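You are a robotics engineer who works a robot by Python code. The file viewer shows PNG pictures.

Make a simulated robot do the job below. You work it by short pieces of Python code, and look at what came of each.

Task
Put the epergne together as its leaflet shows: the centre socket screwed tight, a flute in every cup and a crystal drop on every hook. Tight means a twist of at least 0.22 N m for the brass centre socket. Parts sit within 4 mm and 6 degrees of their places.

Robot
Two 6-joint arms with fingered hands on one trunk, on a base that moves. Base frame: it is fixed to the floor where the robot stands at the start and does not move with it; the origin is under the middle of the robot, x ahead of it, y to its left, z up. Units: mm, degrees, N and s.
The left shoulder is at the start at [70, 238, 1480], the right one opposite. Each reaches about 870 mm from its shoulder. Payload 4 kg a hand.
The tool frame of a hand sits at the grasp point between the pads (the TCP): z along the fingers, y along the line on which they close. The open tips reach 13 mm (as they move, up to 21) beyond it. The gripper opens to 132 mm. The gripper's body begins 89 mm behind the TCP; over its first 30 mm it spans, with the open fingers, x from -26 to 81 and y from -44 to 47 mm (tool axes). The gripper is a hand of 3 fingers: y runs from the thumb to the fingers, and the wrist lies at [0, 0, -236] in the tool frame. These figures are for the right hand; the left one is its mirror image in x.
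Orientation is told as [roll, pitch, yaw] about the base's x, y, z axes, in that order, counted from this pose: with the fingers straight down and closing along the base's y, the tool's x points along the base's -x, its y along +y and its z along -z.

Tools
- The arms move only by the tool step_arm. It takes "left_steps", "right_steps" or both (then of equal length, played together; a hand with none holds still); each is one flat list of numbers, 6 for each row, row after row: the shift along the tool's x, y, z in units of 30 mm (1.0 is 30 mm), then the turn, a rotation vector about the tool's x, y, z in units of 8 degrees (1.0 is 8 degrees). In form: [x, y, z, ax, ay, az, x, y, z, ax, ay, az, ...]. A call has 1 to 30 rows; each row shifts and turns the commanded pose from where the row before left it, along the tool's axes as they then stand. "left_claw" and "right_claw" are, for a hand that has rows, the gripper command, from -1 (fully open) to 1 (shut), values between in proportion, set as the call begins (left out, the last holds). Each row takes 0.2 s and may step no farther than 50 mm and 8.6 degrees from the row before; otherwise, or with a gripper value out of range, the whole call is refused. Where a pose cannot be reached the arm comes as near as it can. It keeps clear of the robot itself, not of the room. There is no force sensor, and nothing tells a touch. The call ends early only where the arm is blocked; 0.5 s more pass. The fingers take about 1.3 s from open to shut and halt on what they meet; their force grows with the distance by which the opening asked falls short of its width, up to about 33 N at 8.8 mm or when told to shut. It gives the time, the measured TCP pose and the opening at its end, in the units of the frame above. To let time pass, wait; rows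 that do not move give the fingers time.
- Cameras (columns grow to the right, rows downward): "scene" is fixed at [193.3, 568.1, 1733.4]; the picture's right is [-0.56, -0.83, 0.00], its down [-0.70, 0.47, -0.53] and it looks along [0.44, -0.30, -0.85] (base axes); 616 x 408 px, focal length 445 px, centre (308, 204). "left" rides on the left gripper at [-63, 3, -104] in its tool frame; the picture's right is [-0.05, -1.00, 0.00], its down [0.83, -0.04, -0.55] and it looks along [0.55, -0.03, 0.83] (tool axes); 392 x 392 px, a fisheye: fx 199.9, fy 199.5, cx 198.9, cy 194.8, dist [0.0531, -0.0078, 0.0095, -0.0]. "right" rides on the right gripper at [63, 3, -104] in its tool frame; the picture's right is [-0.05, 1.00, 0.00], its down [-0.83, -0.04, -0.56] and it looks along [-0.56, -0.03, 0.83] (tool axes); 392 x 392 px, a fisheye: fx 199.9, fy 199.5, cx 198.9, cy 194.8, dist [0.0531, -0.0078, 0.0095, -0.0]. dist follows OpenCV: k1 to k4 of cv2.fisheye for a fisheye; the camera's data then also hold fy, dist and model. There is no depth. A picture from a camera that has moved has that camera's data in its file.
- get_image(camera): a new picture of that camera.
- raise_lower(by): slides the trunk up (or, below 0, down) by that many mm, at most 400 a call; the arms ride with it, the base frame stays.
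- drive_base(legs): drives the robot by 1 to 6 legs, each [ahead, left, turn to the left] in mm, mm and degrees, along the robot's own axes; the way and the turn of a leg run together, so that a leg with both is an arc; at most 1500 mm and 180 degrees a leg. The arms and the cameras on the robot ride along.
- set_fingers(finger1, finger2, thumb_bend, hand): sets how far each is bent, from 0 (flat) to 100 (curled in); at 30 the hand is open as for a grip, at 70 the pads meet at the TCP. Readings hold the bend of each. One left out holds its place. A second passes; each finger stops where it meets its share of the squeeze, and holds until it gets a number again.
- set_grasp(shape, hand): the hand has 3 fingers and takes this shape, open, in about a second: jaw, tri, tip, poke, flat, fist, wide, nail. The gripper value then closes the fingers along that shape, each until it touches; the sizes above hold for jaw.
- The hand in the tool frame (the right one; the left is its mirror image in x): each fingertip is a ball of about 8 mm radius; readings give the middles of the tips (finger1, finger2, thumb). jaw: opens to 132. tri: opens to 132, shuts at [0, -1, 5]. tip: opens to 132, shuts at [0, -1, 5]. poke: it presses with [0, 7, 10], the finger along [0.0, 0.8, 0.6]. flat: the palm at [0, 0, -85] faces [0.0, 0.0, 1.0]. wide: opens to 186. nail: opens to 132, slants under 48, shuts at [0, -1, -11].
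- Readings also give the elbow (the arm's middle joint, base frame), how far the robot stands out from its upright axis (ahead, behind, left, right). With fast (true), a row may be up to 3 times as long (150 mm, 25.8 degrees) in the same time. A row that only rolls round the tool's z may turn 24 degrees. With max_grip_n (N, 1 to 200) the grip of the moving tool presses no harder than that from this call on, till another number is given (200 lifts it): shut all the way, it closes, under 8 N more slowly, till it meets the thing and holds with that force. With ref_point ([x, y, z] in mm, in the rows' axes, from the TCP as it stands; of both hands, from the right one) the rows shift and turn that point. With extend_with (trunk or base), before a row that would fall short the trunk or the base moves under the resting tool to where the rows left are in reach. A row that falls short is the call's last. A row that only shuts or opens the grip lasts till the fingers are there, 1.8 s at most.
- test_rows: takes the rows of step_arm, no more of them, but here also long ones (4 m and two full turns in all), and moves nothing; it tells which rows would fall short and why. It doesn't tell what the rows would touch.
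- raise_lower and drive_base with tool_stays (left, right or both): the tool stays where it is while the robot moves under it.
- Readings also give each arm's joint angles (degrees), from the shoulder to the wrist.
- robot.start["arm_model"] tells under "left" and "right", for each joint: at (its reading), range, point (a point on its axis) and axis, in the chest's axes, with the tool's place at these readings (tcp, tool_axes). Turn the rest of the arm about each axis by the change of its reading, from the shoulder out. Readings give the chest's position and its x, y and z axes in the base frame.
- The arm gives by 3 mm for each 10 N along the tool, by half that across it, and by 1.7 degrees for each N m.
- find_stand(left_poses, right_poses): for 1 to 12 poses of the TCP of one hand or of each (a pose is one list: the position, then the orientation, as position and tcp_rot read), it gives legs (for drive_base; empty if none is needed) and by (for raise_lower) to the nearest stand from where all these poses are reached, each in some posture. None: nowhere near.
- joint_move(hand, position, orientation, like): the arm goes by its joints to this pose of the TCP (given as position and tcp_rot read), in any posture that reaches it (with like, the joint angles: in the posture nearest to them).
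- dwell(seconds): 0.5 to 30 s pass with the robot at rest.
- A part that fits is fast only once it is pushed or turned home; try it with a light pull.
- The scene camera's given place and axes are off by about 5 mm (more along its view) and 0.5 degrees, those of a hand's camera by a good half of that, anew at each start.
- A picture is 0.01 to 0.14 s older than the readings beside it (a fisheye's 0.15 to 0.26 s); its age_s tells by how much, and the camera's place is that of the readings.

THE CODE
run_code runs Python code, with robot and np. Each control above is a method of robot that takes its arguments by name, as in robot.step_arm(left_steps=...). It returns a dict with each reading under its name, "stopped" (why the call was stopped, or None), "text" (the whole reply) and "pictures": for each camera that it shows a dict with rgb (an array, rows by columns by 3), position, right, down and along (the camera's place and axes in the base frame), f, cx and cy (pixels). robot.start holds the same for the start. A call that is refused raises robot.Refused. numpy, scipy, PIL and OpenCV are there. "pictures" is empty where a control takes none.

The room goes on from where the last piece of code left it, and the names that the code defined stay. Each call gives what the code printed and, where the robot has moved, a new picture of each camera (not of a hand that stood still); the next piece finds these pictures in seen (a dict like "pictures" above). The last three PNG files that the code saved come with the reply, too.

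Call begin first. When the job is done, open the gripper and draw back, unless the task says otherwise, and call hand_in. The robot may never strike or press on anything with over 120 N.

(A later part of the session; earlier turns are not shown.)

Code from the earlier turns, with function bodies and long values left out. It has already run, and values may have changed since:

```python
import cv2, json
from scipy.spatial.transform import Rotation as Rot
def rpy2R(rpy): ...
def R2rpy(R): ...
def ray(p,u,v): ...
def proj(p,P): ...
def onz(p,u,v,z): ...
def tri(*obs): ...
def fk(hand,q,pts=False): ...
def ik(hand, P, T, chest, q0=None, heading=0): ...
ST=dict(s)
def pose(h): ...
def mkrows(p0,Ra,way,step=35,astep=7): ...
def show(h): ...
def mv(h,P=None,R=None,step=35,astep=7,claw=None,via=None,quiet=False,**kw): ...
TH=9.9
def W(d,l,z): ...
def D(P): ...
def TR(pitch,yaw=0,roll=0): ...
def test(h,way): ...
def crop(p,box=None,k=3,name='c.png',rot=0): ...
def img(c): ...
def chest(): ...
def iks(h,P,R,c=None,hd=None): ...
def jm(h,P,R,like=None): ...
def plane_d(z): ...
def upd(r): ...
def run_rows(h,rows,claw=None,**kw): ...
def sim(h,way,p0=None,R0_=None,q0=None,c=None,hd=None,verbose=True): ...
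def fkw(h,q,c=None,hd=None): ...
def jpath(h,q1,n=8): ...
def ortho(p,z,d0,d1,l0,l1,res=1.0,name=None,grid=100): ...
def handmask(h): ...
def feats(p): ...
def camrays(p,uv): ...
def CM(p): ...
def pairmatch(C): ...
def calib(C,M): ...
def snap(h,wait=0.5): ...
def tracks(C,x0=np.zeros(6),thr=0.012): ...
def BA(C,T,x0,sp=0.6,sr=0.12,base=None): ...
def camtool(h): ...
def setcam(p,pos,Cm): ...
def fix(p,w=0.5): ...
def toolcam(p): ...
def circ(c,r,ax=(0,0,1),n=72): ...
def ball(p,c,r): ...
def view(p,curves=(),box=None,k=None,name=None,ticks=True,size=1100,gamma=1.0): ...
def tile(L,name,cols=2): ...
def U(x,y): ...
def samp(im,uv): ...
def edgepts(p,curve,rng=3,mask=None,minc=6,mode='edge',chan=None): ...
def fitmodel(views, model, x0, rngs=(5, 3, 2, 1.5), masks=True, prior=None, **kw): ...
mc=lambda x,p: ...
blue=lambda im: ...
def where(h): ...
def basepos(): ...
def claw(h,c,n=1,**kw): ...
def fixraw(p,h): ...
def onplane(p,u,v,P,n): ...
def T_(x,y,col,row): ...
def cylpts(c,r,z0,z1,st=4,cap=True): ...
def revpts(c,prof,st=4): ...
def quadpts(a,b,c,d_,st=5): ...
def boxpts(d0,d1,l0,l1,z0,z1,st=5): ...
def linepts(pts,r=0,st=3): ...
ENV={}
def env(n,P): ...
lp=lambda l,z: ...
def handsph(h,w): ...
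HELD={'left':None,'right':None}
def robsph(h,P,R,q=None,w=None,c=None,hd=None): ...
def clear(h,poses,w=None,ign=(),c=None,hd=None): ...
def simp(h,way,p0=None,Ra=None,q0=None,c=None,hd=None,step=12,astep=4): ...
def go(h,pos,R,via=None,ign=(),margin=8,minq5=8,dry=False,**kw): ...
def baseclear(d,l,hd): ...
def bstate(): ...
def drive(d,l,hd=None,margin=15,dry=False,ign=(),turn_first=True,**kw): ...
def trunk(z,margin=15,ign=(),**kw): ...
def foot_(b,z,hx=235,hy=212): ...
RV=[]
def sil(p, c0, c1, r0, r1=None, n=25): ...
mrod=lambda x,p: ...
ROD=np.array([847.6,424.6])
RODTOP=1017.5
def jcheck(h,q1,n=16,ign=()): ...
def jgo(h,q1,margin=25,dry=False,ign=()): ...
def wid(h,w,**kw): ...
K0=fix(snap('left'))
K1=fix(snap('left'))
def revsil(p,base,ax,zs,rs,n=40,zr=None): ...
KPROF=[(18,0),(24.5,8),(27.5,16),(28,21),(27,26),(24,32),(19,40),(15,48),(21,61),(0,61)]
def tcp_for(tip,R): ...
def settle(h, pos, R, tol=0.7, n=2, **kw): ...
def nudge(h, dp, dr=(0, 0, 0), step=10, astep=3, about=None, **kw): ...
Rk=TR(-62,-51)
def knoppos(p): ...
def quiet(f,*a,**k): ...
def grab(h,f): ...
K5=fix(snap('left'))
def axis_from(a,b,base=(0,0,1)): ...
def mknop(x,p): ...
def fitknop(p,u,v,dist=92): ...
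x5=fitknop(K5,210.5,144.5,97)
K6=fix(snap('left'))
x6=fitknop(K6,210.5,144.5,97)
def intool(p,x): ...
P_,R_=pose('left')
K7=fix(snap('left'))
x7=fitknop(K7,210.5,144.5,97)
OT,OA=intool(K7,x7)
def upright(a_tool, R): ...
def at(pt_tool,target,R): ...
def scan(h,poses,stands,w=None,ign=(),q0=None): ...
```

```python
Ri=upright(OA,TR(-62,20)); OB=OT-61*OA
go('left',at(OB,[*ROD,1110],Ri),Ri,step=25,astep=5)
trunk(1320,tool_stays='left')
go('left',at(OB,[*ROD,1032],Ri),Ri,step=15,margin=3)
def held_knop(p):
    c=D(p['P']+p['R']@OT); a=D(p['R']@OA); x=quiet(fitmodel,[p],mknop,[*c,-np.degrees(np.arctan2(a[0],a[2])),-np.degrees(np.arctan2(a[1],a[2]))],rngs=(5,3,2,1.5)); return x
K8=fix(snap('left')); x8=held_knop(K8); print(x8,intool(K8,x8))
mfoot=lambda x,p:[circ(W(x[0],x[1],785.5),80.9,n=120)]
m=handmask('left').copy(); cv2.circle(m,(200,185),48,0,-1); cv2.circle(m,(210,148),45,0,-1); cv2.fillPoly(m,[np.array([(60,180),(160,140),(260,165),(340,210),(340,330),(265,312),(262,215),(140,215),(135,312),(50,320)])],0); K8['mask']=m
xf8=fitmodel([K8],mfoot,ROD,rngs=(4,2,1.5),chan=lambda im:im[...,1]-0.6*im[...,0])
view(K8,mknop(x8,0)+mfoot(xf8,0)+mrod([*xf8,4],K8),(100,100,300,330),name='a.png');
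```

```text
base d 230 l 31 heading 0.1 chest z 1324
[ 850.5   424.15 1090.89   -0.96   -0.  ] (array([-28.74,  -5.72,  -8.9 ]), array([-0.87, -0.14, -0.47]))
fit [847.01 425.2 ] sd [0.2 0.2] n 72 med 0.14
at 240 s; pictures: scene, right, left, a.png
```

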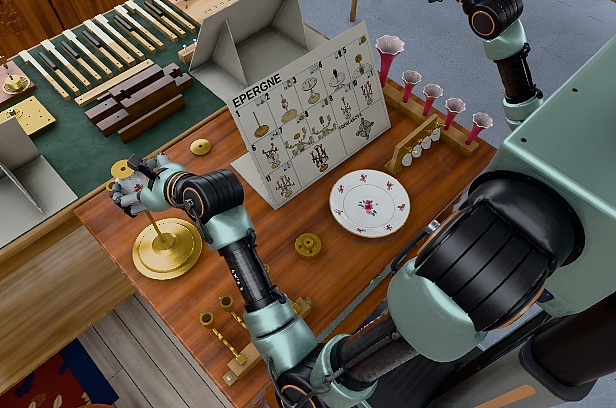

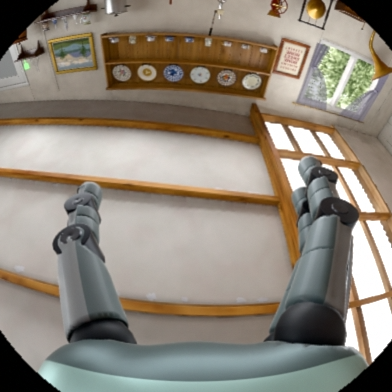

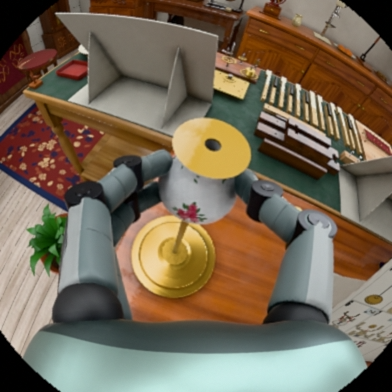

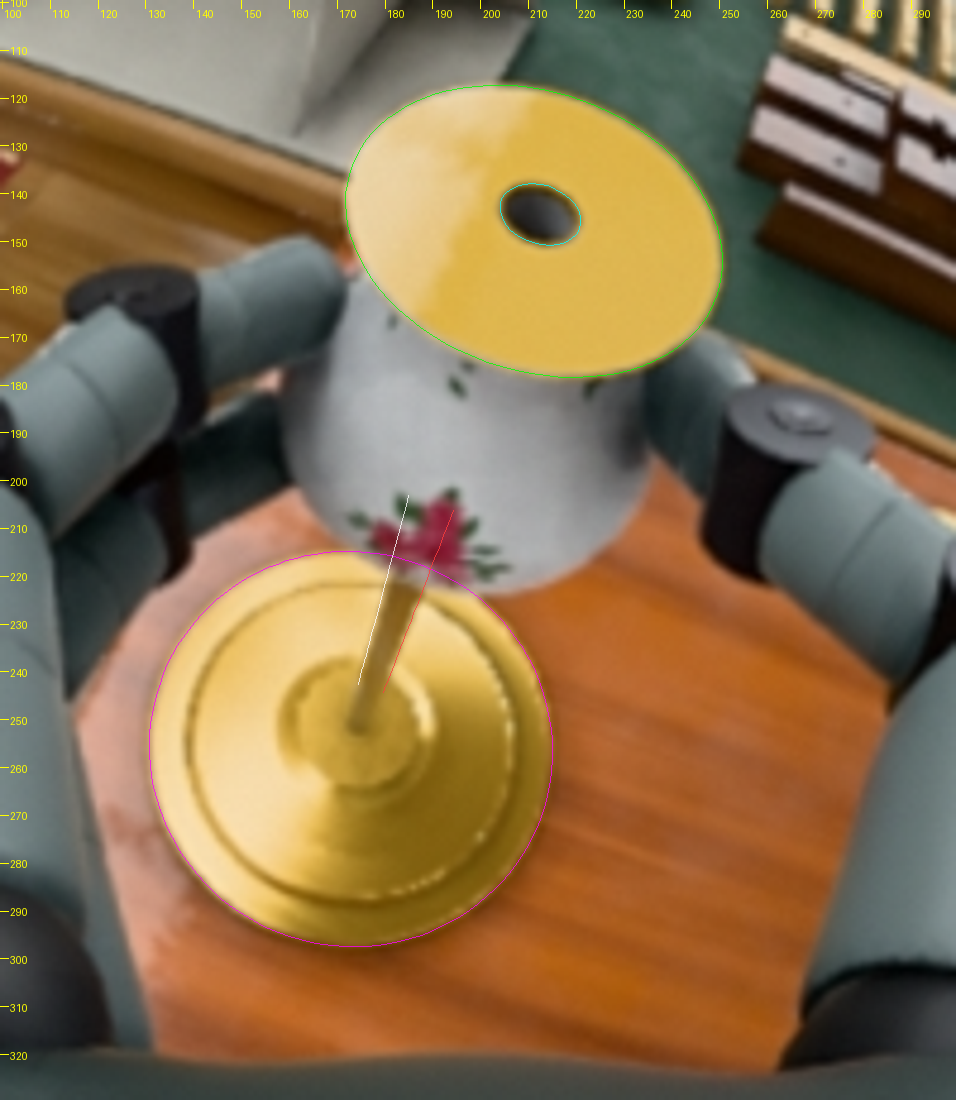

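```python
KM=m.copy()
def knop_state(verbose=True):
    p=fix(snap('left')); x=held_knop(p); ax=axis_from(x[3],x[4]); bot=x[:3]-61*ax
    p['mask']=KM; f=quiet(fitmodel,[p],mfoot,ROD,rngs=(4,2,1.5),chan=lambda im:im[...,1]-0.6*im[...,0]); p['mask']=None
    t,a=intool(p,x)
    if verbose: print('bottom',bot,'tilt',np.degrees(ax[:2]),'foot',f,'tool',t,a.round(3),'w',ST['left_width'])
    return p,bot,ax,f
p,bot,ax,f=knop_state()
for i in range(3):
    tgt=(f+ROD)/2; e=np.r_[tgt-bot[:2],1022-bot[2]]; er=np.degrees(np.cross(ax,[0,0,1]))
    if np.linalg.norm(e[:2])<0.6 and np.linalg.norm(er)<0.5 and abs(e[2])<1.5: break
    nudge('left',e,er,about=bot); p,bot,ax,f=knop_state()
```

```text
bottom [ 849.51  424.18 1029.99] tilt [ 0.93 -0.04] foot [847.35 425.42] tool [-28.73  -5.72  -8.88] [-0.87 -0.14 -0.47] w 41.3
bottom [ 847.58  425.02 1023.6 ] tilt [ 0.36 -0.03] foot [847.19 424.76] tool [-28.73  -5.72  -8.88] [-0.87 -0.14 -0.47] w 41.3
bottom [ 847.94  425.38 1022.83] tilt [-0.19  0.05] foot [846.9  424.99] tool [-28.74  -5.72  -8.89] [-0.87 -0.14 -0.47] w 41.3
bottom [ 846.15  425.07 1020.17] tilt [ 0.22 -0.16] foot [846.44 425.67] tool [-28.73  -5.72  -8.88] [-0.87 -0.14 -0.47] w 41.3
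at 244 s; pictures: scene, left
```

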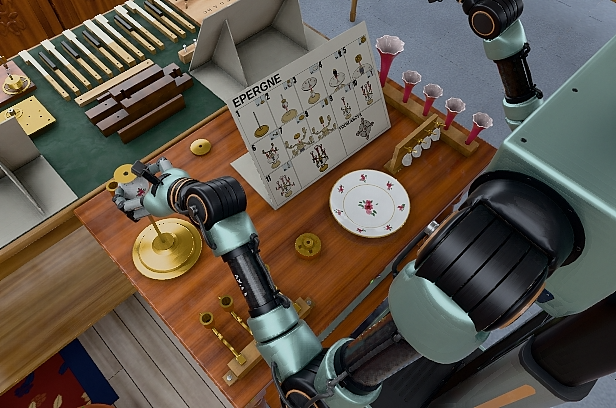

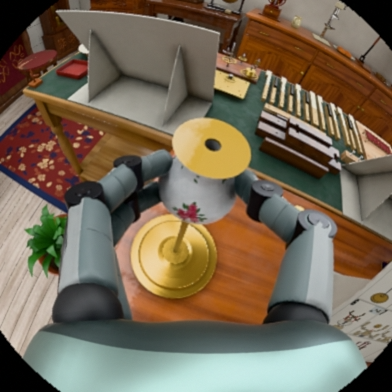

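```python
t0,a0=intool(p,held_knop(p))
for i in range(6):
    nudge('left',(0,0,-2.0)); p,bot,ax,f=knop_state(); t,a=intool(p,held_knop(p))
    if np.linalg.norm(t-t0)>0.7: print('shifted',t-t0); break
```

```text
bottom [ 846.73  423.61 1018.18] tilt [ 0.25 -0.16] foot [847.48 424.61] tool [-28.75  -5.71  -8.92] [-0.87 -0.14 -0.47] w 41.3
bottom [ 845.13  425.36 1015.97] tilt [ 0.22 -0.12] foot [845.58 425.86] tool [-28.74  -5.71  -8.89] [-0.87 -0.14 -0.47] w 41.3
bottom [ 845.93  424.04 1014.56] tilt [ 0.27 -0.13] foot [846.28 424.61] tool [-28.74  -5.71  -8.87] [-0.87 -0.14 -0.47] w 41.3
bottom [ 846.31  425.79 1012.21] tilt [ 0.22 -0.12] foot [847.11 425.97] tool [-28.74  -5.71  -8.88] [-0.87 -0.14 -0.47] w 41.3
bottom [ 845.35  424.3  1010.36] tilt [ 0.27 -0.21] foot [845.96 425.73] tool [-28.74  -5.72  -8.88] [-0.87 -0.14 -0.47] w 41.3
bottom [ 845.75  424.83 1009.92] tilt [ 0.28 -0.17] foot [846.88 425.36] tool [-28.75  -5.72  -8.9 ] [-0.87 -0.14 -0.47] w 41.3
at 251 s; pictures: scene, left
```

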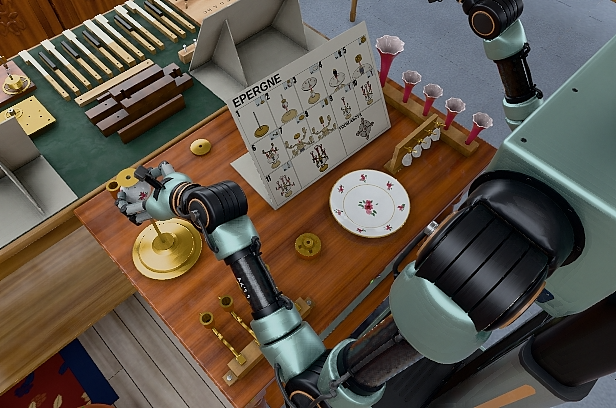

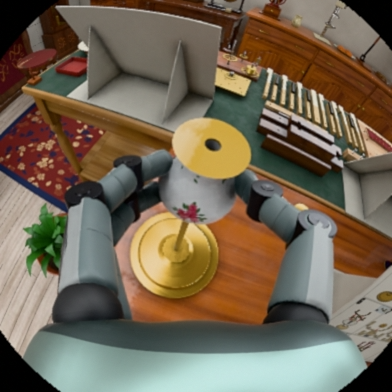

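```python
def slide(h,state,ztarget,step=8,tol=1.2):
    p,bot,ax,f=state()
    while bot[2]-ztarget>0.8:
        e=np.r_[(f-bot[:2])*0.7,-min(step,bot[2]-ztarget)]
        if np.linalg.norm(e[:2])<0.4: e[:2]=0
        nudge(h,e,step=4); z0=bot[2]; p,bot,ax,f=state()
        if z0-bot[2]<-e[2]-3 or np.linalg.norm(f-ROD)>3.5: print('check!'); break
    return p
p=slide('left',knop_state,945)
view(p,[],(100,70,300,300),name='a.png',size=900);
```

```text
bottom [ 845.87  424.81 1009.9 ] tilt [ 0.22 -0.16] foot [846.88 425.4 ] tool [-28.74  -5.71  -8.87] [-0.87 -0.14 -0.47] w 41.3
bottom [ 846.84  424.35 1000.11] tilt [ 0.41 -0.08] foot [846.81 424.99] tool [-28.77  -5.71  -8.8 ] [-0.88 -0.14 -0.46] w 41.3
bottom [846.52 425.48 992.62] tilt [0.92 0.03] foot [846.62 425.97] tool [-28.84  -5.91  -8.29] [-0.88 -0.14 -0.46] w 41.3
bottom [846.19 425.86 984.69] tilt [ 0.6  -0.22] foot [846.26 426.18] tool [-28.68  -5.89  -8.55] [-0.88 -0.14 -0.46] w 41.3
bottom [845.97 424.5  976.82] tilt [0.59 0.01] foot [846.49 424.97] tool [-28.65  -5.56  -8.77] [-0.88 -0.14 -0.46] w 41.7
bottom [846.57 425.12 969.09] tilt [ 0.21 -0.21] foot [846.86 425.29] tool [-28.5   -5.62  -8.91] [-0.87 -0.14 -0.47] w 41.8
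bottom [846.82 425.5  962.41] tilt [ 0.08 -0.35] foot [847.01 425.58] tool [-28.48  -5.47  -9.05] [-0.87 -0.14 -0.47] w 41.8
bottom [846.36 425.61 952.3 ] tilt [ 0.03 -0.34] foot [846.64 425.49] tool [-28.4   -5.5   -9.14] [-0.87 -0.14 -0.47] w 41.8
bottom [846.59 424.79 945.13] tilt [-0.18 -0.34] foot [846.5  424.88] tool [-28.35  -5.45  -9.08] [-0.87 -0.14 -0.47] w 41.8
at 262 s; pictures: scene, left, a.png
```

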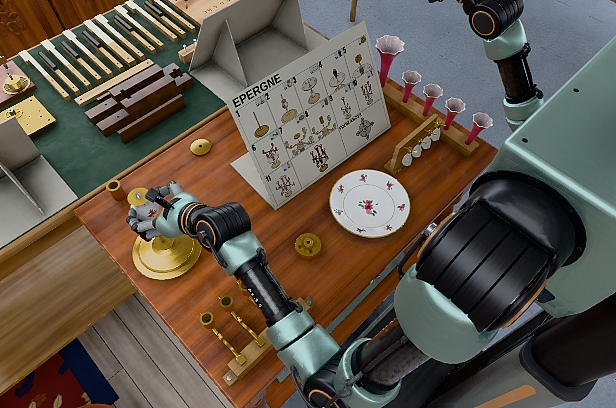

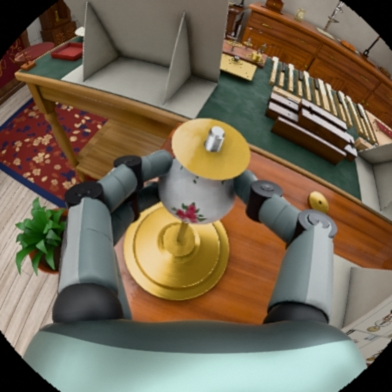

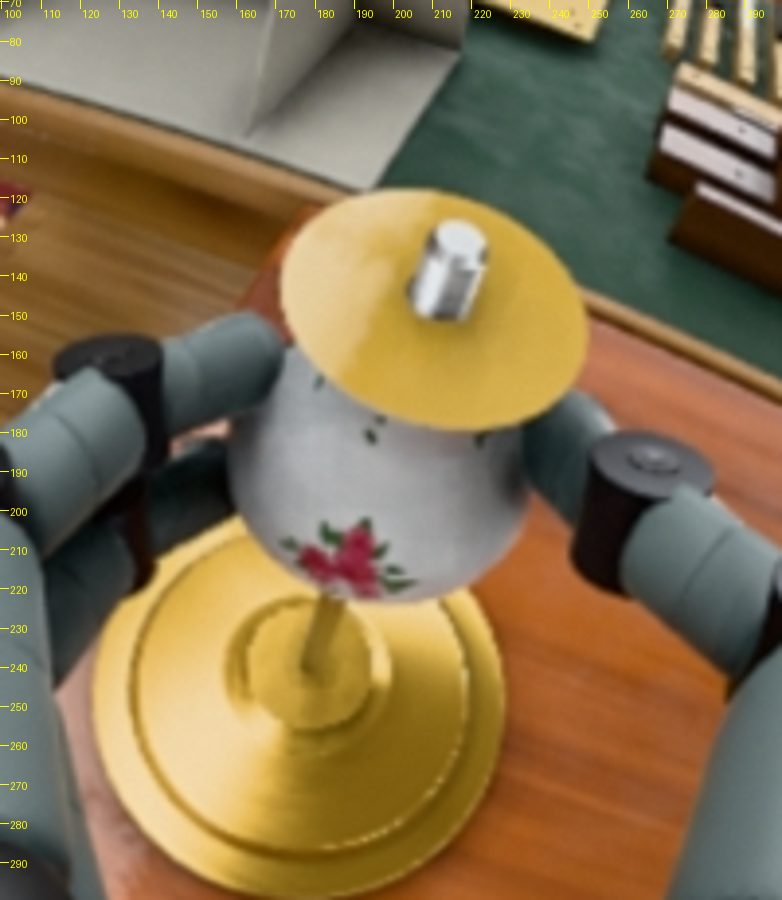

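```python
ROD=np.array([846.8,425.1])
def knop_state2():
    p=fix(snap('left')); 
    c=D(p['P']+p['R']@np.array([-28.35,-5.45,-9.08])); x=quiet(fitmodel,[p],lambda x,p:mknop(x,p)[:1],[*c,0,0],rngs=(4,2,1.5)); ax=axis_from(x[3],x[4]); bot=x[:3]-61*ax
    t,a=intool(p,x); print('bottom',bot,'tilt',np.degrees(ax[:2]),'tool',t,'w',ST['left_width'])
    return p,np.r_[x[:2]-30*ax[:2],bot[2]],ax,ROD
p=slide('left',knop_state2,824,step=14)
for i in range(3):
    nudge('left',(0,0,-2)); p,bot,ax,f=knop_state2()
view(p,[],(100,70,300,300),name='a.png',size=900);
```

```text
bottom [846.6  424.82 945.06] tilt [-0.18 -0.36] tool [-28.35  -5.44  -9.05] w 41.8
bottom [846.71 425.85 931.8 ] tilt [-0.14 -0.46] tool [-28.26  -5.58  -8.81] w 41.8
bottom [846.71 425.58 917.15] tilt [ 0.28 -0.58] tool [-28.14  -5.61  -8.79] w 41.8
bottom [847.74 425.3  902.98] tilt [ 0.31 -0.77] tool [-28.08  -5.72  -8.32] w 41.8
bottom [845.54 425.73 887.67] tilt [ 0.61 -0.79] tool [-28.1   -5.84  -8.24] w 41.8
bottom [846.88 425.88 874.64] tilt [ 0.5  -0.93] tool [-27.93  -5.79  -8.59] w 41.7
bottom [846.21 425.43 860.16] tilt [ 0.3 -1.2] tool [-27.75  -5.93  -8.54] w 41.7
bottom [847.06 425.99 846.34] tilt [ 0.24 -1.21] tool [-27.77  -6.05  -8.18] w 41.0
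bottom [847.15 425.96 832.71] tilt [ 0.38 -1.21] tool [-27.64  -6.32  -7.98] w 40.7
bottom [846.36 425.09 822.63] tilt [ 0.66 -1.42] tool [-27.63  -6.51  -7.53] w 40.5
bottom [846.71 426.17 821.39] tilt [ 0.41 -1.6 ] tool [-27.52  -6.35  -7.69] w 40.5
bottom [845.89 425.56 819.46] tilt [ 0.57 -1.49] tool [-27.58  -6.48  -7.57] w 40.5
bottom [846.43 425.45 819.58] tilt [ 0.2  -1.29] tool [-27.83  -6.28  -7.69] w 40.5
at 280 s; pictures: scene, left, a.png
```

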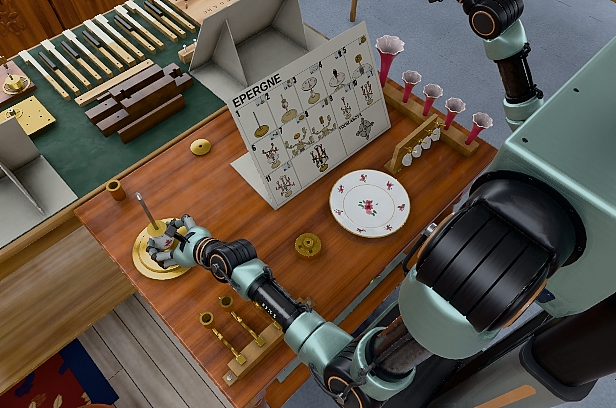

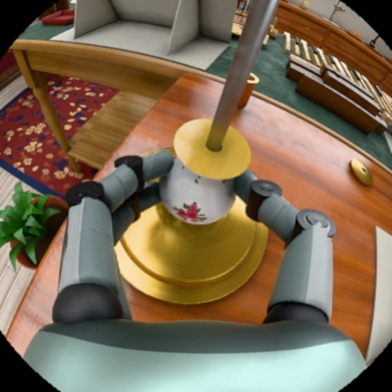

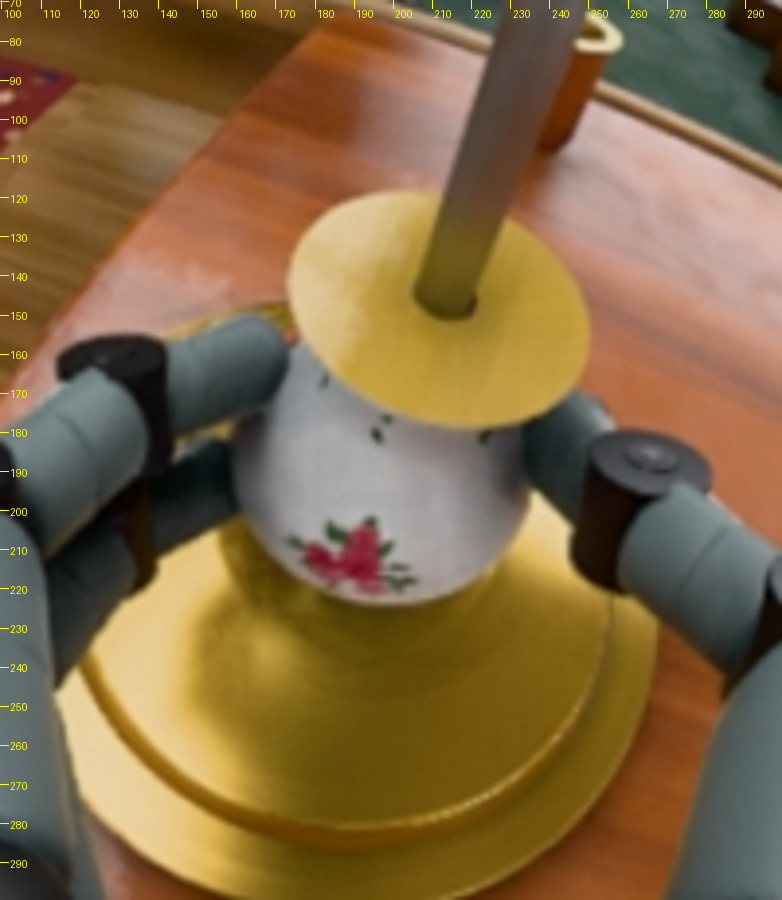

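```python
wid('left',60,max_grip_n=8); wid('left',95); HELD['left']=None
env('knop',revpts([*ROD,819.5],KPROF)); env('rod',cylpts(ROD,4,820,RODTOP))
P_,R_=pose('left'); go('left',D(P_-R_[:,2]*90),R_,step=20,margin=5)
K9=fix(snap('left')); xk9=fitmodel([K9],mknop,[*ROD,880.5,0,0],rngs=(4,2,1.5))
XS=[RV[0],RV[1],RV[3],RV[4],RV[5]]
xs=fitmodel(XS,lambda x,p:[circ(W(*x[:3]),x[3]),circ(W(*x[:3]),x[4])],[1054,429,830,16,10],rngs=(3,2,1.5))
xc=fitmodel([K0,K1,RV[4],RV[2],RV[1]],mc,[1043,186,784,28],rngs=(4,2,1.5),chan=lambda im:im[...,1]-0.6*im[...,0])
print(D(tri((K1,164,231),(RV[2],335.5,68.5),(RV[4],307,130.5))[0]))
tile([view(RV[3],[circ(W(*xs[:3]),xs[3]),circ(W(*xs[:3]),xs[4]),circ(W(*xs[:2],780),xs[3])],(*proj(RV[3],W(*xs[:2],810)),25),size=700),view(RV[5],[circ(W(*xs[:3]),xs[3]),circ(W(*xs[:3]),xs[4]),circ(W(*xs[:2],780),xs[3])],(*proj(RV[5],W(*xs[:2],810)),25),size=700),
 view(K1,mc(xc,0),(*proj(K1,W(*xc[:3])),30),size=700),view(RV[2],mc(xc,0),(*proj(RV[2],W(*xc[:3])),22),size=700)],'a.png')
```

```text
fit [847.06 425.9  879.46   0.62   0.13] sd [0.77 0.17 0.61 0.47 0.45] n 110 med 0.11
fit [1055.25  429.    828.34   10.19   10.19] sd [0.36 0.08 0.33 0.09 0.09] n 730 med 0.22
fit [1040.08  186.99  787.68   27.26] sd [0.14 0.11 0.22 0.07] n 451 med 0.21
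[1039.66  186.33  789.99]
at 288 s; pictures: scene, left, a.png
```

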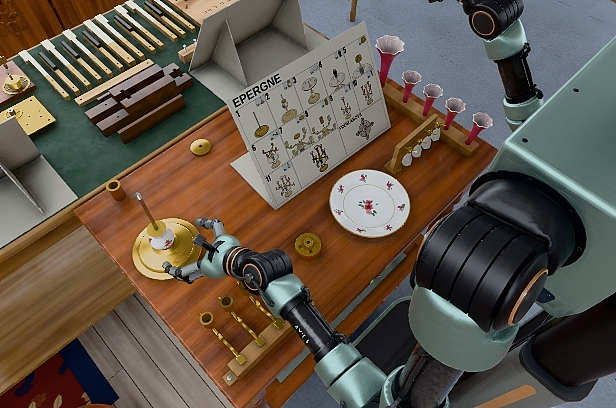

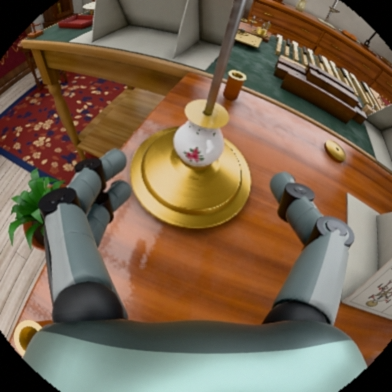

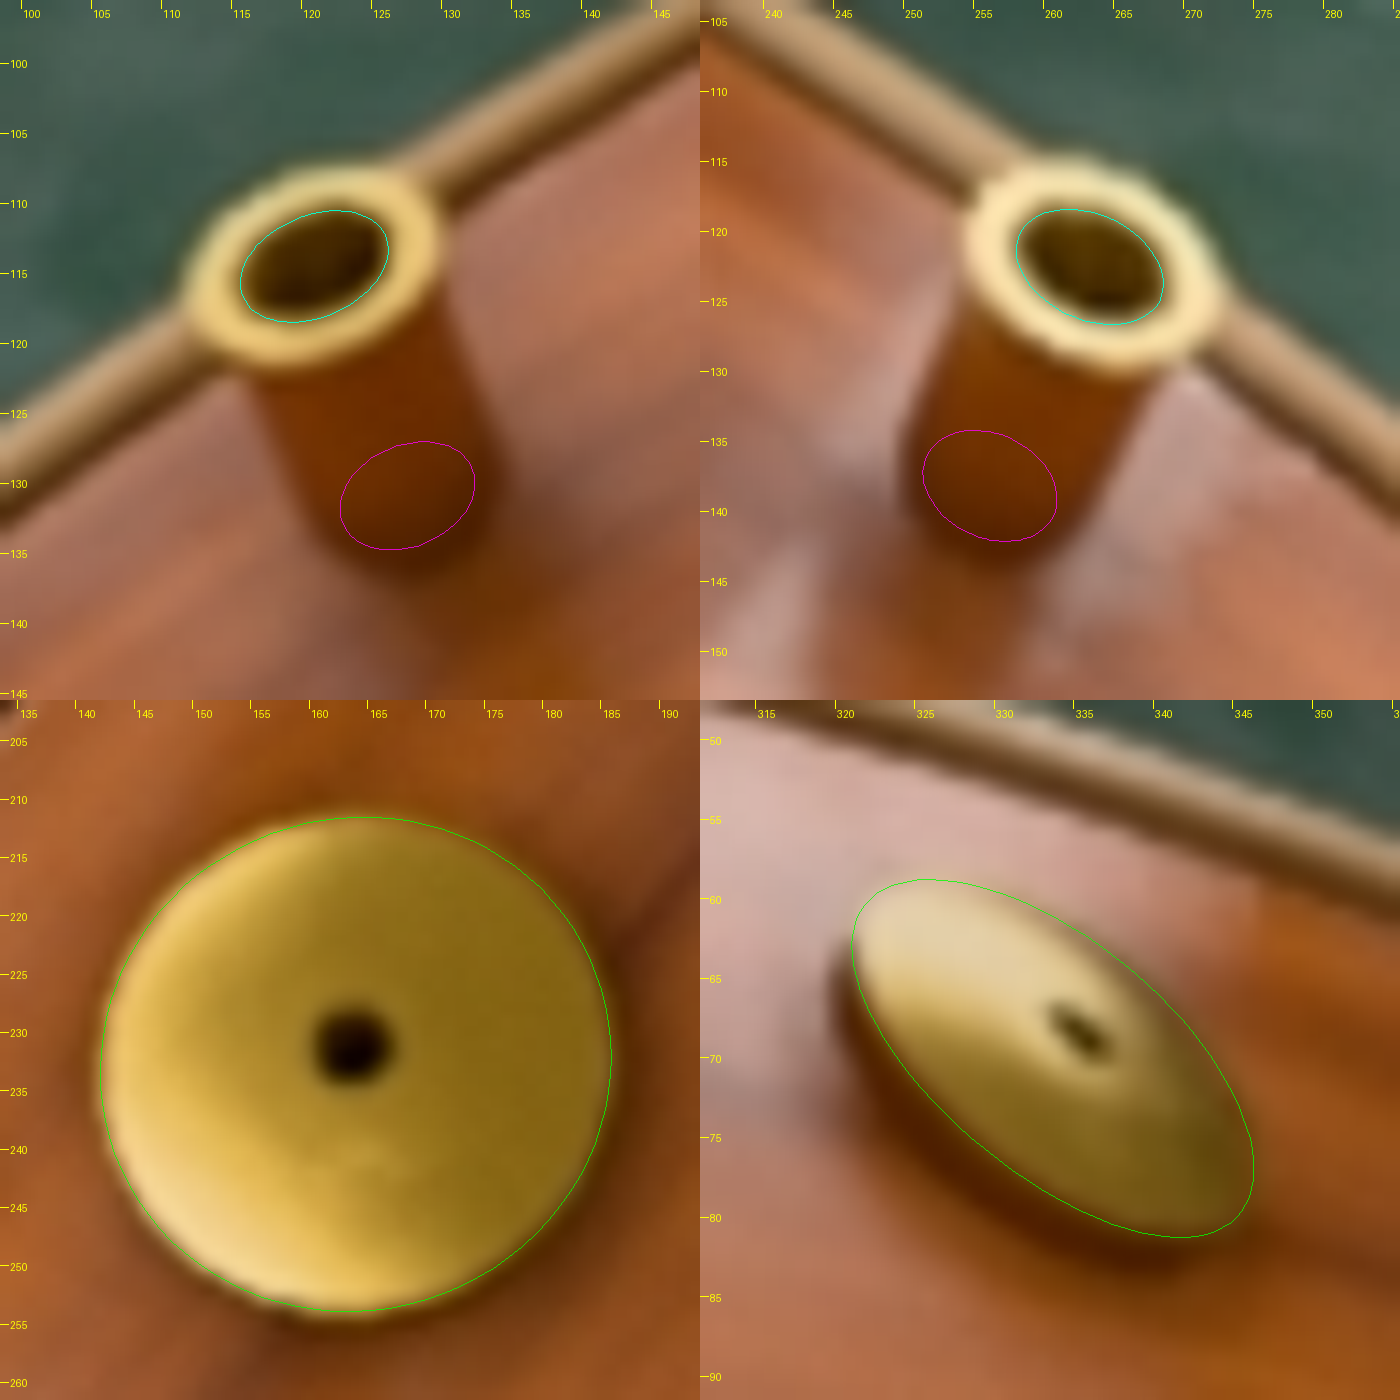

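```python
SK=np.array([1055.2,429.]);env('socket',revpts([*SK,780],[(14.5,0),(14.5,44),(17,45),(17,48.5),(0,48.5)]));env('cap',cylpts((1040,186.7),27.5,780,790))
for yaw,pit in((35,-60),(40,-60),(35,-65),(40,-65)):
    Rs=TR(pit,yaw); print(yaw,pit)
    scan('left',[(tcp_for([*SK,z],Rs),Rs) for z in(880,805)],[(230,31,0,z) for z in(1090,1130)],w=60,ign=('table','socket'),q0=[50,0,0,40,-50,-50,150])
```

```text
35 -60
(230, 31, 0, 1090) err 0 [ 54.   4.   0.  55. -30. -58. 127.] [ 51.   4.   0.  47. -35. -49. 134.] minq5 49 {'arm0': (-12.2, 'arm'), 'arm1': (18.0, 'arm'), 'bench': (23.0, 'fing'), 'armrack': (40.2, 'arm')}
(230, 31, 0, 1130) err 0 [ 52.   4.   0.  51. -32. -53. 130.] [ 51.   4.   0.  39. -40. -43. 141.] minq5 43 {'arm0': (19.8, 'arm'), 'bench': (23.0, 'fing'), 'arm1': (41.2, 'arm')}
40 -60
(230, 31, 0, 1090) err 0 [ 57.   3.   0.  50. -37. -59. 134.] [ 54.   3.   0.  40. -42. -50. 143.] minq5 50 {'arm0': (4.3, 'arm'), 'bench': (21.0, 'fing'), 'arm1': (35.2, 'arm')}
(230, 31, 0, 1130) err 0 [ 55.   3.   0.  46. -39. -55. 138.] [ 56.   3.   0.  30. -48. -44. 151.] minq5 44 {'bench': (21.0, 'fing'), 'arm0': (39.6, 'arm')}
35 -65
(230, 31, 0, 1090) err 0 [ 51.   4.   0.  57. -35. -54. 130.] [ 48.   4.   0.  48. -41. -45. 139.] minq5 45 {'arm0': (-24.8, 'arm'), 'arm1': (13.4, 'arm'), 'bench': (23.0, 'fing'), 'armrack': (26.5, 'arm')}
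(230, 31, 0, 1130) err 0 [ 49.   4.   0.  53. -38. -49. 134.] [ 49.   4.   0.  40. -48. -39. 148.] minq5 39 {'arm0': (6.6, 'arm'), 'bench': (23.0, 'fing'), 'arm1': (33.7, 'arm')}
40 -65
(230, 31, 0, 1090) err 0 [ 54.   2.   0.  52. -42. -55. 137.] [ 52.   2.   0.  42. -49. -47. 148.] minq5 47 {'arm0': (-7.9, 'arm'), 'bench': (21.0, 'fing'), 'arm1': (29.7, 'arm'), 'armrack': (44.5, 'arm')}
(230, 31, 0, 1130) err 0 [ 52.   2.   0.  48. -45. -51. 142.] [ 54.   2.   0.  31. -56. -42. 158.] minq5 42 {'bench': (21.0, 'fing'), 'arm0': (27.5, 'arm')}
at 288 s; pictures: none, as the robot has not moved
```

```python
Rs=TR(-60,40); ps=tcp_for([*SK,805],Rs)
wid('left',62)
go('left',(760,330,1100),TR(-60,25),via=[((760,380,950),TR(-60,22))])
go('left',ps+[-5,-5,270],Rs,via=[((930,330,1110),TR(-60,35))],margin=15)
trunk(1140)
where('left')
SV=[fix(snap('left'))]
go('left',ps+[-4,-4,50],Rs,step=15,margin=10)
SV.append(fix(snap('left')))
msock=lambda x,p:[circ(W(*x[:3]),x[3]),circ(W(*x[:3]),x[4])]
xs=fitmodel(SV+[RV[3]],msock,[*SK,828.5,17,10.2],rngs=(2,1.5,1.5))
tile([view(p,msock(xs,p)+[circ(W(*xs[:2],780),14.5)],(*proj(p,W(*xs[:2],810)),40),size=700) for p in SV],'a.png')
```

```text
!! left hand out of reach, approached as far as the arm can: row 7 (row 7: the arm would meet the robot's body; short by 15.0 mm and 0.0 degrees)
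Traceback (most recent call last):
  File "code61", line 4, in <module>
    go('left',(760,330,1100),TR(-60,25),via=[((760,380,950),TR(-60,22))])
    ~~^^^^^^^^^^^^^^^^^^^^^^^^^^^^^^^^^^^^^^^^^^^^^^^^^^^^^^^^^^^^^^^^^^^
  File "code36", line 101, in go
    return mv(h,W(*pos),R,via=via,**kw)
  File "code5", line 38, in mv
    r=run_rows(h,rows,claw,**kw)
  File "code14", line 16, in run_rows
    if r['short']: raise RuntimeError('move ended short')
                   ^^^^^^^^^^^^^^^^^^^^^^^^^^^^^^^^^^^^^^
RuntimeError: move ended short
at 292 s; pictures: scene, left
```

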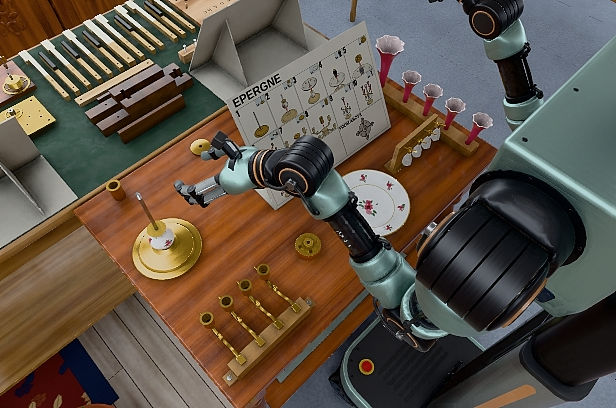

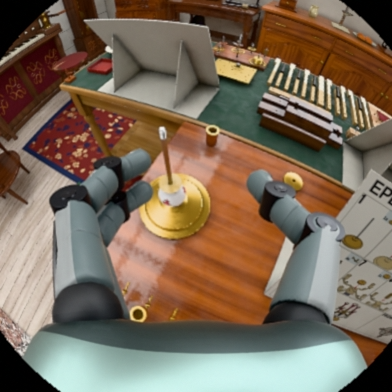

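```python
where('left')
def go(h,pos,R,via=None,ign=(),margin=8,minq5=8,dry=False,**kw):
    via=[(W(*p),r) for p,r in (via or [])]
    out,E=simp(h,via+[(W(*pos),R)]); Q=np.array([o[2] for o in out])
    dq=np.abs(np.diff(np.vstack([ST[h+'_joint angles'],Q]),axis=0)).max()
    cl=clear(h,out,ign=ign); bad=[k for k,v in cl.items() if v[0]<margin]
    msg='err %.1f minq5 %.0f dq %.0f qend %s clear %s'%(E.max(),np.abs(Q[:,5]).min(),dq,Q[-1].round(0),{k:v for k,v in cl.items() if v[0]<35})
    rows=mkrows(*pose(h),via+[(W(*pos),R)],60,12)
    if len(rows)<=30:
        t=robot.test_rows(**{h+'_steps':[float(x) for x in rows.ravel()]})['text']
        if 'would fall short' in t: bad.append('t'); msg+=' | '+t.split('\n')[0][:260]
    if dry: print(msg); return
    if E.max()>2 or np.abs(Q[:,5]).min()<minq5 or dq>35 or bad: raise RuntimeError('plan bad: '+msg+' min %s max %s'%(Q.min(0),Q.max(0)))
    kw.setdefault('quiet',True)
    return mv(h,W(*pos),R,via=via,**kw)
go('left',ps+[-5,-5,270],Rs,via=[((850,370,1110),TR(-60,25)),((950,380,1110),TR(-60,35))],margin=15)
trunk(1140)
where('left')
SV=[fix(snap('left'))]
go('left',ps+[-4,-4,50],Rs,step=15,margin=10)
SV.append(fix(snap('left')))
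msock=lambda x,p:[circ(W(*x[:3]),x[3]),circ(W(*x[:3]),x[4])]
xs=fitmodel(SV+[RV[3]],msock,[*SK,828.5,17,10.2],rngs=(2,1.5,1.5))
tile([view(p,msock(xs,p)+[circ(W(*xs[:2],780),14.5)],(*proj(p,W(*xs[:2],810)),40),size=700) for p in SV],'a.png')
```

```text
left dlz [ 761.4  332.5 1087.5] rpy [  0.1 -60.1  24.7] w 61.9 q [-0.3, -10.2, 0.0, 135.1, -27.4, -74.9, 100.9]
base d 230 l 31 heading 0.1 chest z 1139
left dlz [1046.5  421.6  891.9] rpy [  0.  -60.1  39.9] w 61.9 q [52.8, 2.3, 0.0, 50.5, -38.6, -56.8, 136.2]
fit [1052.66  428.95  830.54   17.31   10.93] sd [0.1  0.08 0.23 0.05 0.06] n 437 med 0.21
at 300 s; pictures: scene, right, left, a.png
```

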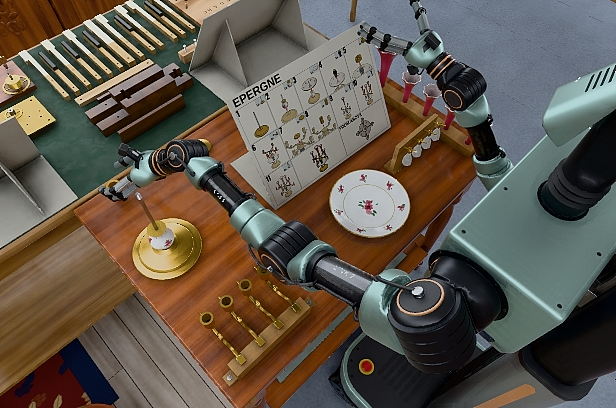

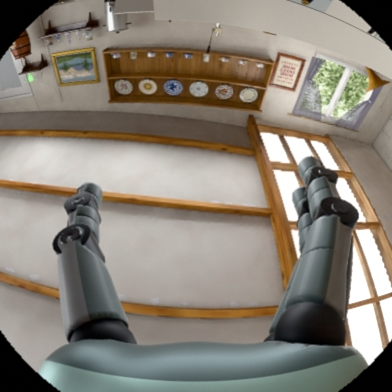

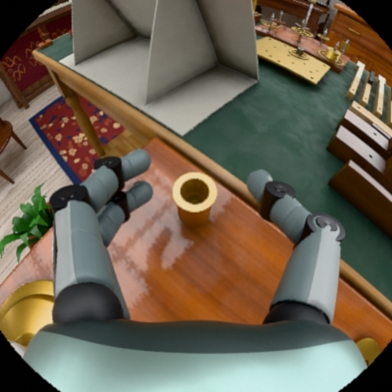

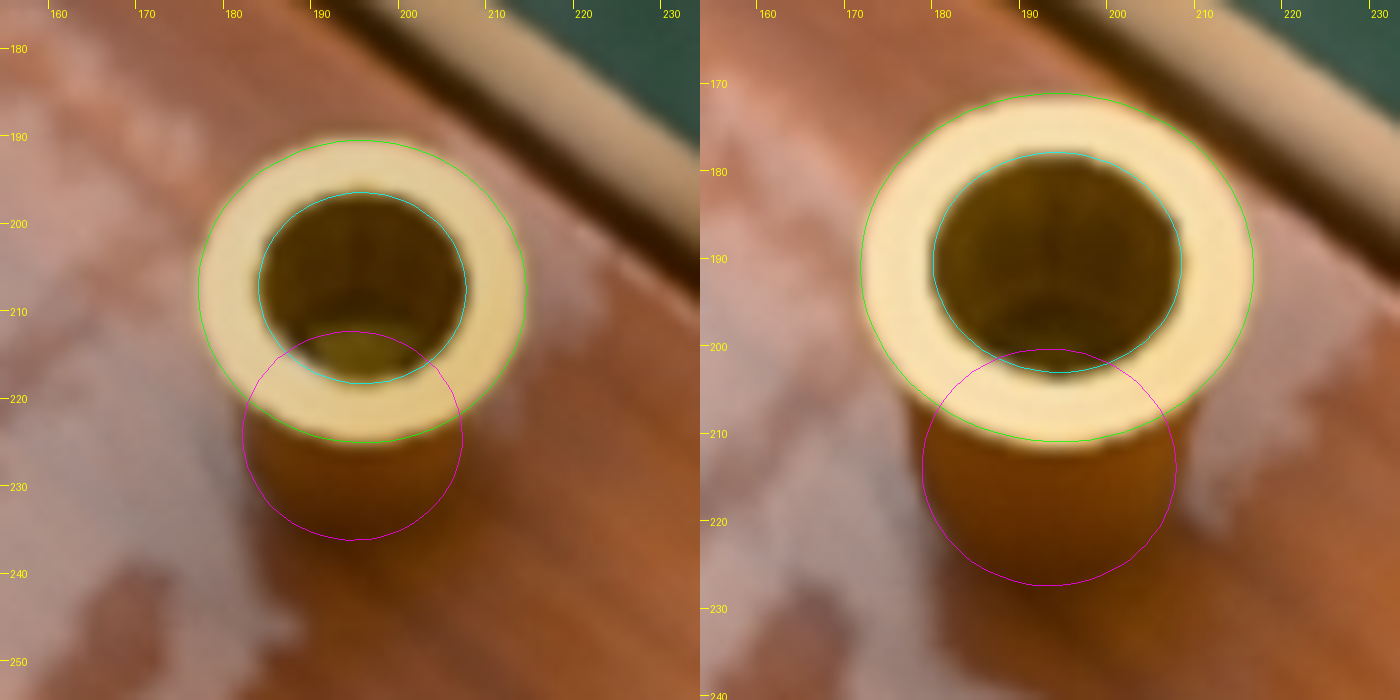

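```python
SK=xs[:2].copy(); env('socket',revpts([*SK,780],[(15,0),(15,45),(17.2,46),(17.2,50),(0,50)]))
ps=tcp_for([*SK,806],Rs)
go('left',ps,Rs,step=10,margin=3)
S2=settle('left',ps,Rs,n=1); print(D(S2['P'])-ps)
wid('left',40); grab('left',15)
S3=fix(snap('left'))
nudge('left',(0,0,15),step=5)
S4=fix(snap('left'))
def mtop(radii):
    def f(x,p):
        ax=W(*axis_from(x[3],x[4])); c=W(*x[:3]); return [circ(c,r,ax,n=int(30+3*r)) for r in radii]
    return f
msk=mtop([17.2,11])
for p in(S2,S3,S4):
    x=fitmodel([p],msk,[*(D(p['P'])-ps+[*SK,830]),0,0],rngs=(5,3,2,1.5))
tile([view(p,msk(x,p) if p is S4 else [],(130,90,270,230),size=700) for p in (S3,S4)],'a.png')
```

```text
[-0.23  0.04 -0.5 ]
width 25.3 [63.0, 63.0, 63.0] [[-12.0, 20.2, 4.2], [12.6, 20.2, 5.1], [0.1, -19.9, 4.4]]
fit [1052.34  428.26  829.72    0.06    0.22] sd [0.18 0.14 0.31 0.48 0.49] n 146 med 0.18
fit [1051.33  428.1   830.19   -0.07    0.13] sd [0.19 0.16 0.34 0.48 0.5 ] n 146 med 0.18
fit [1051.84  428.15  844.75    0.41    0.37] sd [0.19 0.16 0.33 0.49 0.52] n 145 med 0.19
at 307 s; pictures: scene, left, a.png
```

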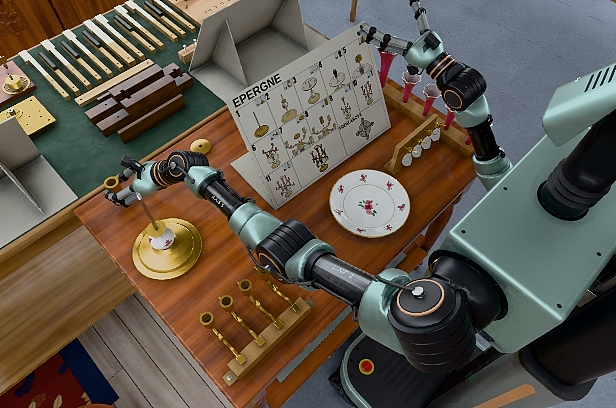

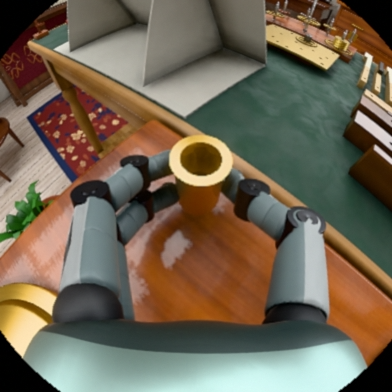

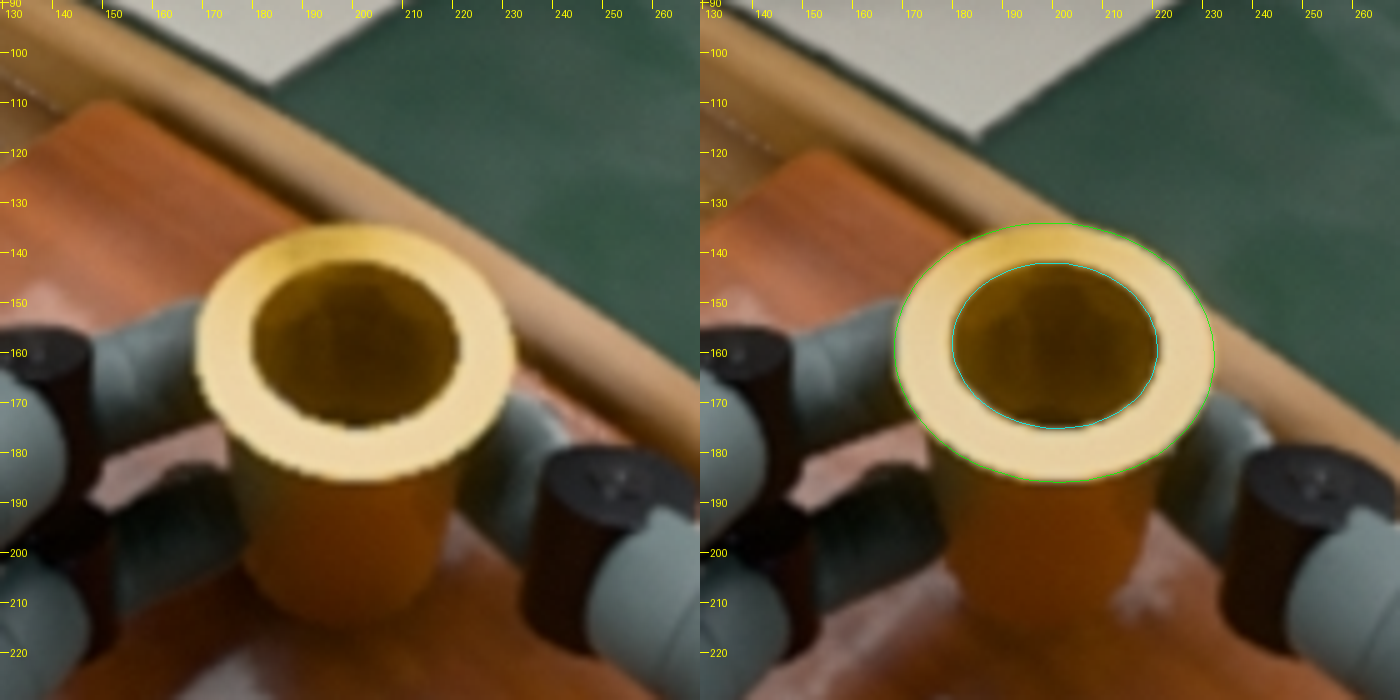

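```python
OT,OA=intool(S4,x); del ENV['socket']; HELD['left']=np.array([[*(OT-OA*15),18],[*(OT-OA*35),16]])
go('left',ps+[-5,-5,90],Rs,step=15,margin=8,ign=('table',))
trunk(1350)
go('left',(850,330,1110),TR(-60,10),via=[((950,380,1110),TR(-60,30))],margin=15)
drive(5,-80,0)
R1=upright(OA,TR(-60,0)); tgt=at(OT-50*OA,[520,170,780],R1)
scan('left',[(tgt+[0,0,z],R1) for z in(200,0)],[(5,-80,0,z) for z in(1250,1200)],ign=('table',))
```

```text
base d 230 l 31 heading 0.1 chest z 1348
base d 6 l -82 heading 0.0 chest z 1348
(5, -80, 0, 1250) err 0 [ -7.   8.   0. 141.   3. -75.  96.] [-20.   3.   0. 113.   1. -34.  92.] minq5 34 {}
(5, -80, 0, 1200) err 4 [  2.   9.   0. 144.   5. -87.  97.] [-19.   4.   0. 122.   1. -43.  93.] minq5 43 {}
at 316 s; pictures: scene, right, left
```

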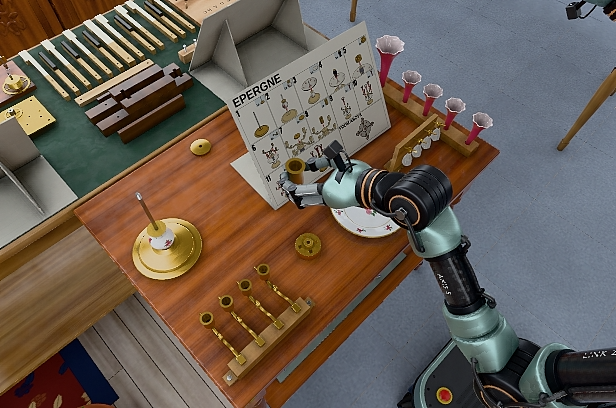

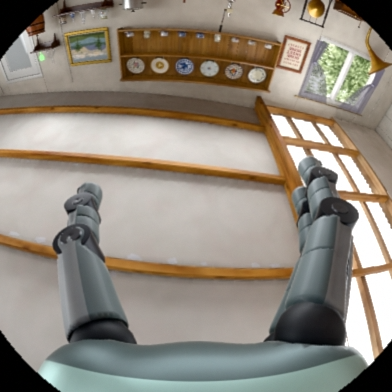

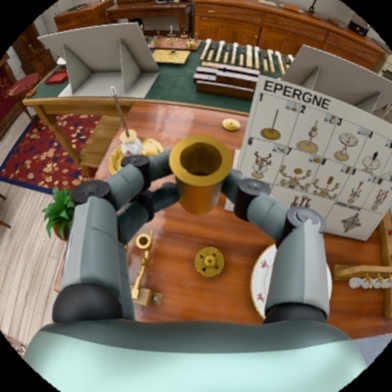

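```python
go('left',tgt+[20,0,180],R1,step=25)
trunk(1260)
go('left',tgt+[0,0,12],R1,step=12,margin=3)
def held(h,model,p=None,OT_=None,OA_=None,rngs=(5,3,2,1.5),**kw):
    p=p or fix(snap(h)); OT_=OT if OT_ is None else OT_; OA_=OA if OA_ is None else OA_
    c=D(p['P']+p['R']@OT_); a=D(p['R']@OA_)
    x=quiet(fitmodel,[p],model,[*c,-np.degrees(np.arctan2(a[0],a[2])),-np.degrees(np.arctan2(a[1],a[2]))],rngs=rngs,**kw)
    ax=axis_from(x[3],x[4]); t,a=intool(p,x); print('top',x[:3],'tilt',np.degrees(ax[:2]),'shift in hand',t-OT_,'w',ST[h+'_width']); return p,x,ax
p,x,ax=held('left',msk)
nudge('left',(0,0,830-x[2]-0.5),step=3); p,x,ax=held('left',msk)
wid('left',34,max_grip_n=6); wid('left',62); HELD['left']=None
p,x,ax=held('left',msk); SK=x[:2].copy()
env('socket',revpts([*SK,780],[(15,0),(15,45),(17.2,46),(17.2,50),(0,50)]))
go('left',tgt+[0,0,90],R1,step=15,margin=3)
```

```text
base d 6 l -82 heading 0.0 chest z 1263
top [520.35 169.36 840.55] tilt [-1.59 -0.92] shift in hand [ 0.99 -0.6   0.54] w 24.6
top [519.95 169.46 830.51] tilt [-1.19 -0.67] shift in hand [ 0.65 -0.44  0.53] w 24.6
top [521.32 169.62 829.8 ] tilt [-0.43 -0.02] shift in hand [ 0.1  -0.01  1.64] w 61.5
at 328 s; pictures: scene, right, left
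```

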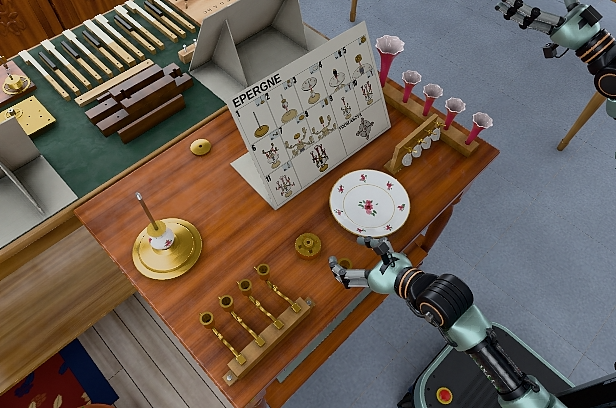

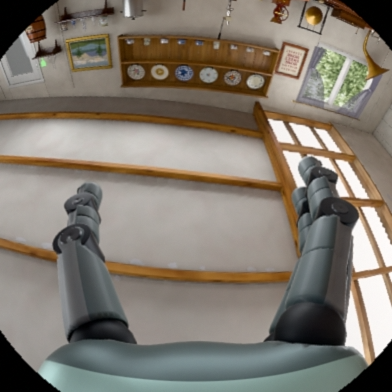

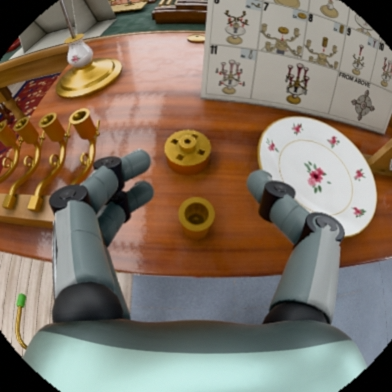

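```python
go('left',(600,190,1050),TR(-50,0))
claw('left',1,max_grip_n=10); upd(robot.dwell(seconds=1)); print(ST['left_fingertips'])
trunk(1350)
F2T=np.array([12.0,0,2.5])
for pit,yaw in((-42,-25),(-45,-30),(-48,-25)):
    Rc=TR(pit,yaw); print(pit,yaw)
    scan('left',[(at(F2T,[*c,796],Rc),Rc) for c in((1040,187),(1000,215),(960,240))],[(230,31,0,z) for z in(1130,1170)],ign=('table','cap'),q0=[50,0,0,40,30,-50,60])
```

```text
[[-11.3, 4.8, 3.9], [12.4, 5.0, 4.0], [0.1, -2.6, 3.3]]
base d 6 l -82 heading 0.0 chest z 1347
-42 -25
(230, 31, 0, 1130) err 0 [ 57.  -2.   0.  38.  18. -57.  62.] [ 37.   5.   0.  74.  22. -73.  64.] minq5 57 {'arm0': (-8.6, 'arm'), 'arm1': (19.1, 'arm'), 'armrack': (19.2, 'arm'), 'leaflet': (31.5, 'hand'), 'bench': (40.5, 'fing')}
(230, 31, 0, 1170) err 0 [ 59.  -2.   0.  28.  20. -49.  58.] [ 36.   4.   0.  69.  23. -67.  62.] minq5 49 {'arm0': (13.5, 'arm'), 'leaflet': (31.5, 'hand'), 'arm1': (35.4, 'arm'), 'bench': (40.5, 'fing')}
-45 -30
(230, 31, 0, 1130) err 0 [ 56.  -0.   0.  38.  25. -56.  53.] [ 37.   7.   0.  73.  29. -71.  58.] minq5 56 {'arm0': (-13.0, 'arm'), 'arm1': (6.2, 'arm'), 'armrack': (17.4, 'arm'), 'bench': (41.8, 'fing')}
(230, 31, 0, 1170) err 0 [ 58.  -0.   0.  27.  28. -48.  48.] [ 35.   6.   0.  69.  30. -66.  55.] minq5 48 {'arm0': (9.4, 'arm'), 'arm1': (24.7, 'arm'), 'bench': (41.8, 'fing')}
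-48 -25
(230, 31, 0, 1130) err 0 [ 51.  -1.   0.  46.  22. -54.  60.] [ 33.   6.   0.  77.  26. -67.  63.] minq5 54 {'arm0': (-22.5, 'arm'), 'armrack': (5.0, 'arm'), 'arm1': (6.6, 'arm'), 'leaflet': (37.0, 'hand'), 'bench': (42.6, 'fing')}
(230, 31, 0, 1170) err 0 [ 52.  -1.   0.  38.  24. -47.  56.] [ 32.   6.   0.  73.  27. -62.  60.] minq5 47 {'arm0': (1.0, 'arm'), 'arm1': (23.2, 'arm'), 'leaflet': (37.0, 'hand'), 'armrack': (39.5, 'arm'), 'bench': (42.6, 'fing')}
at 334 s; pictures: scene, right, left
```

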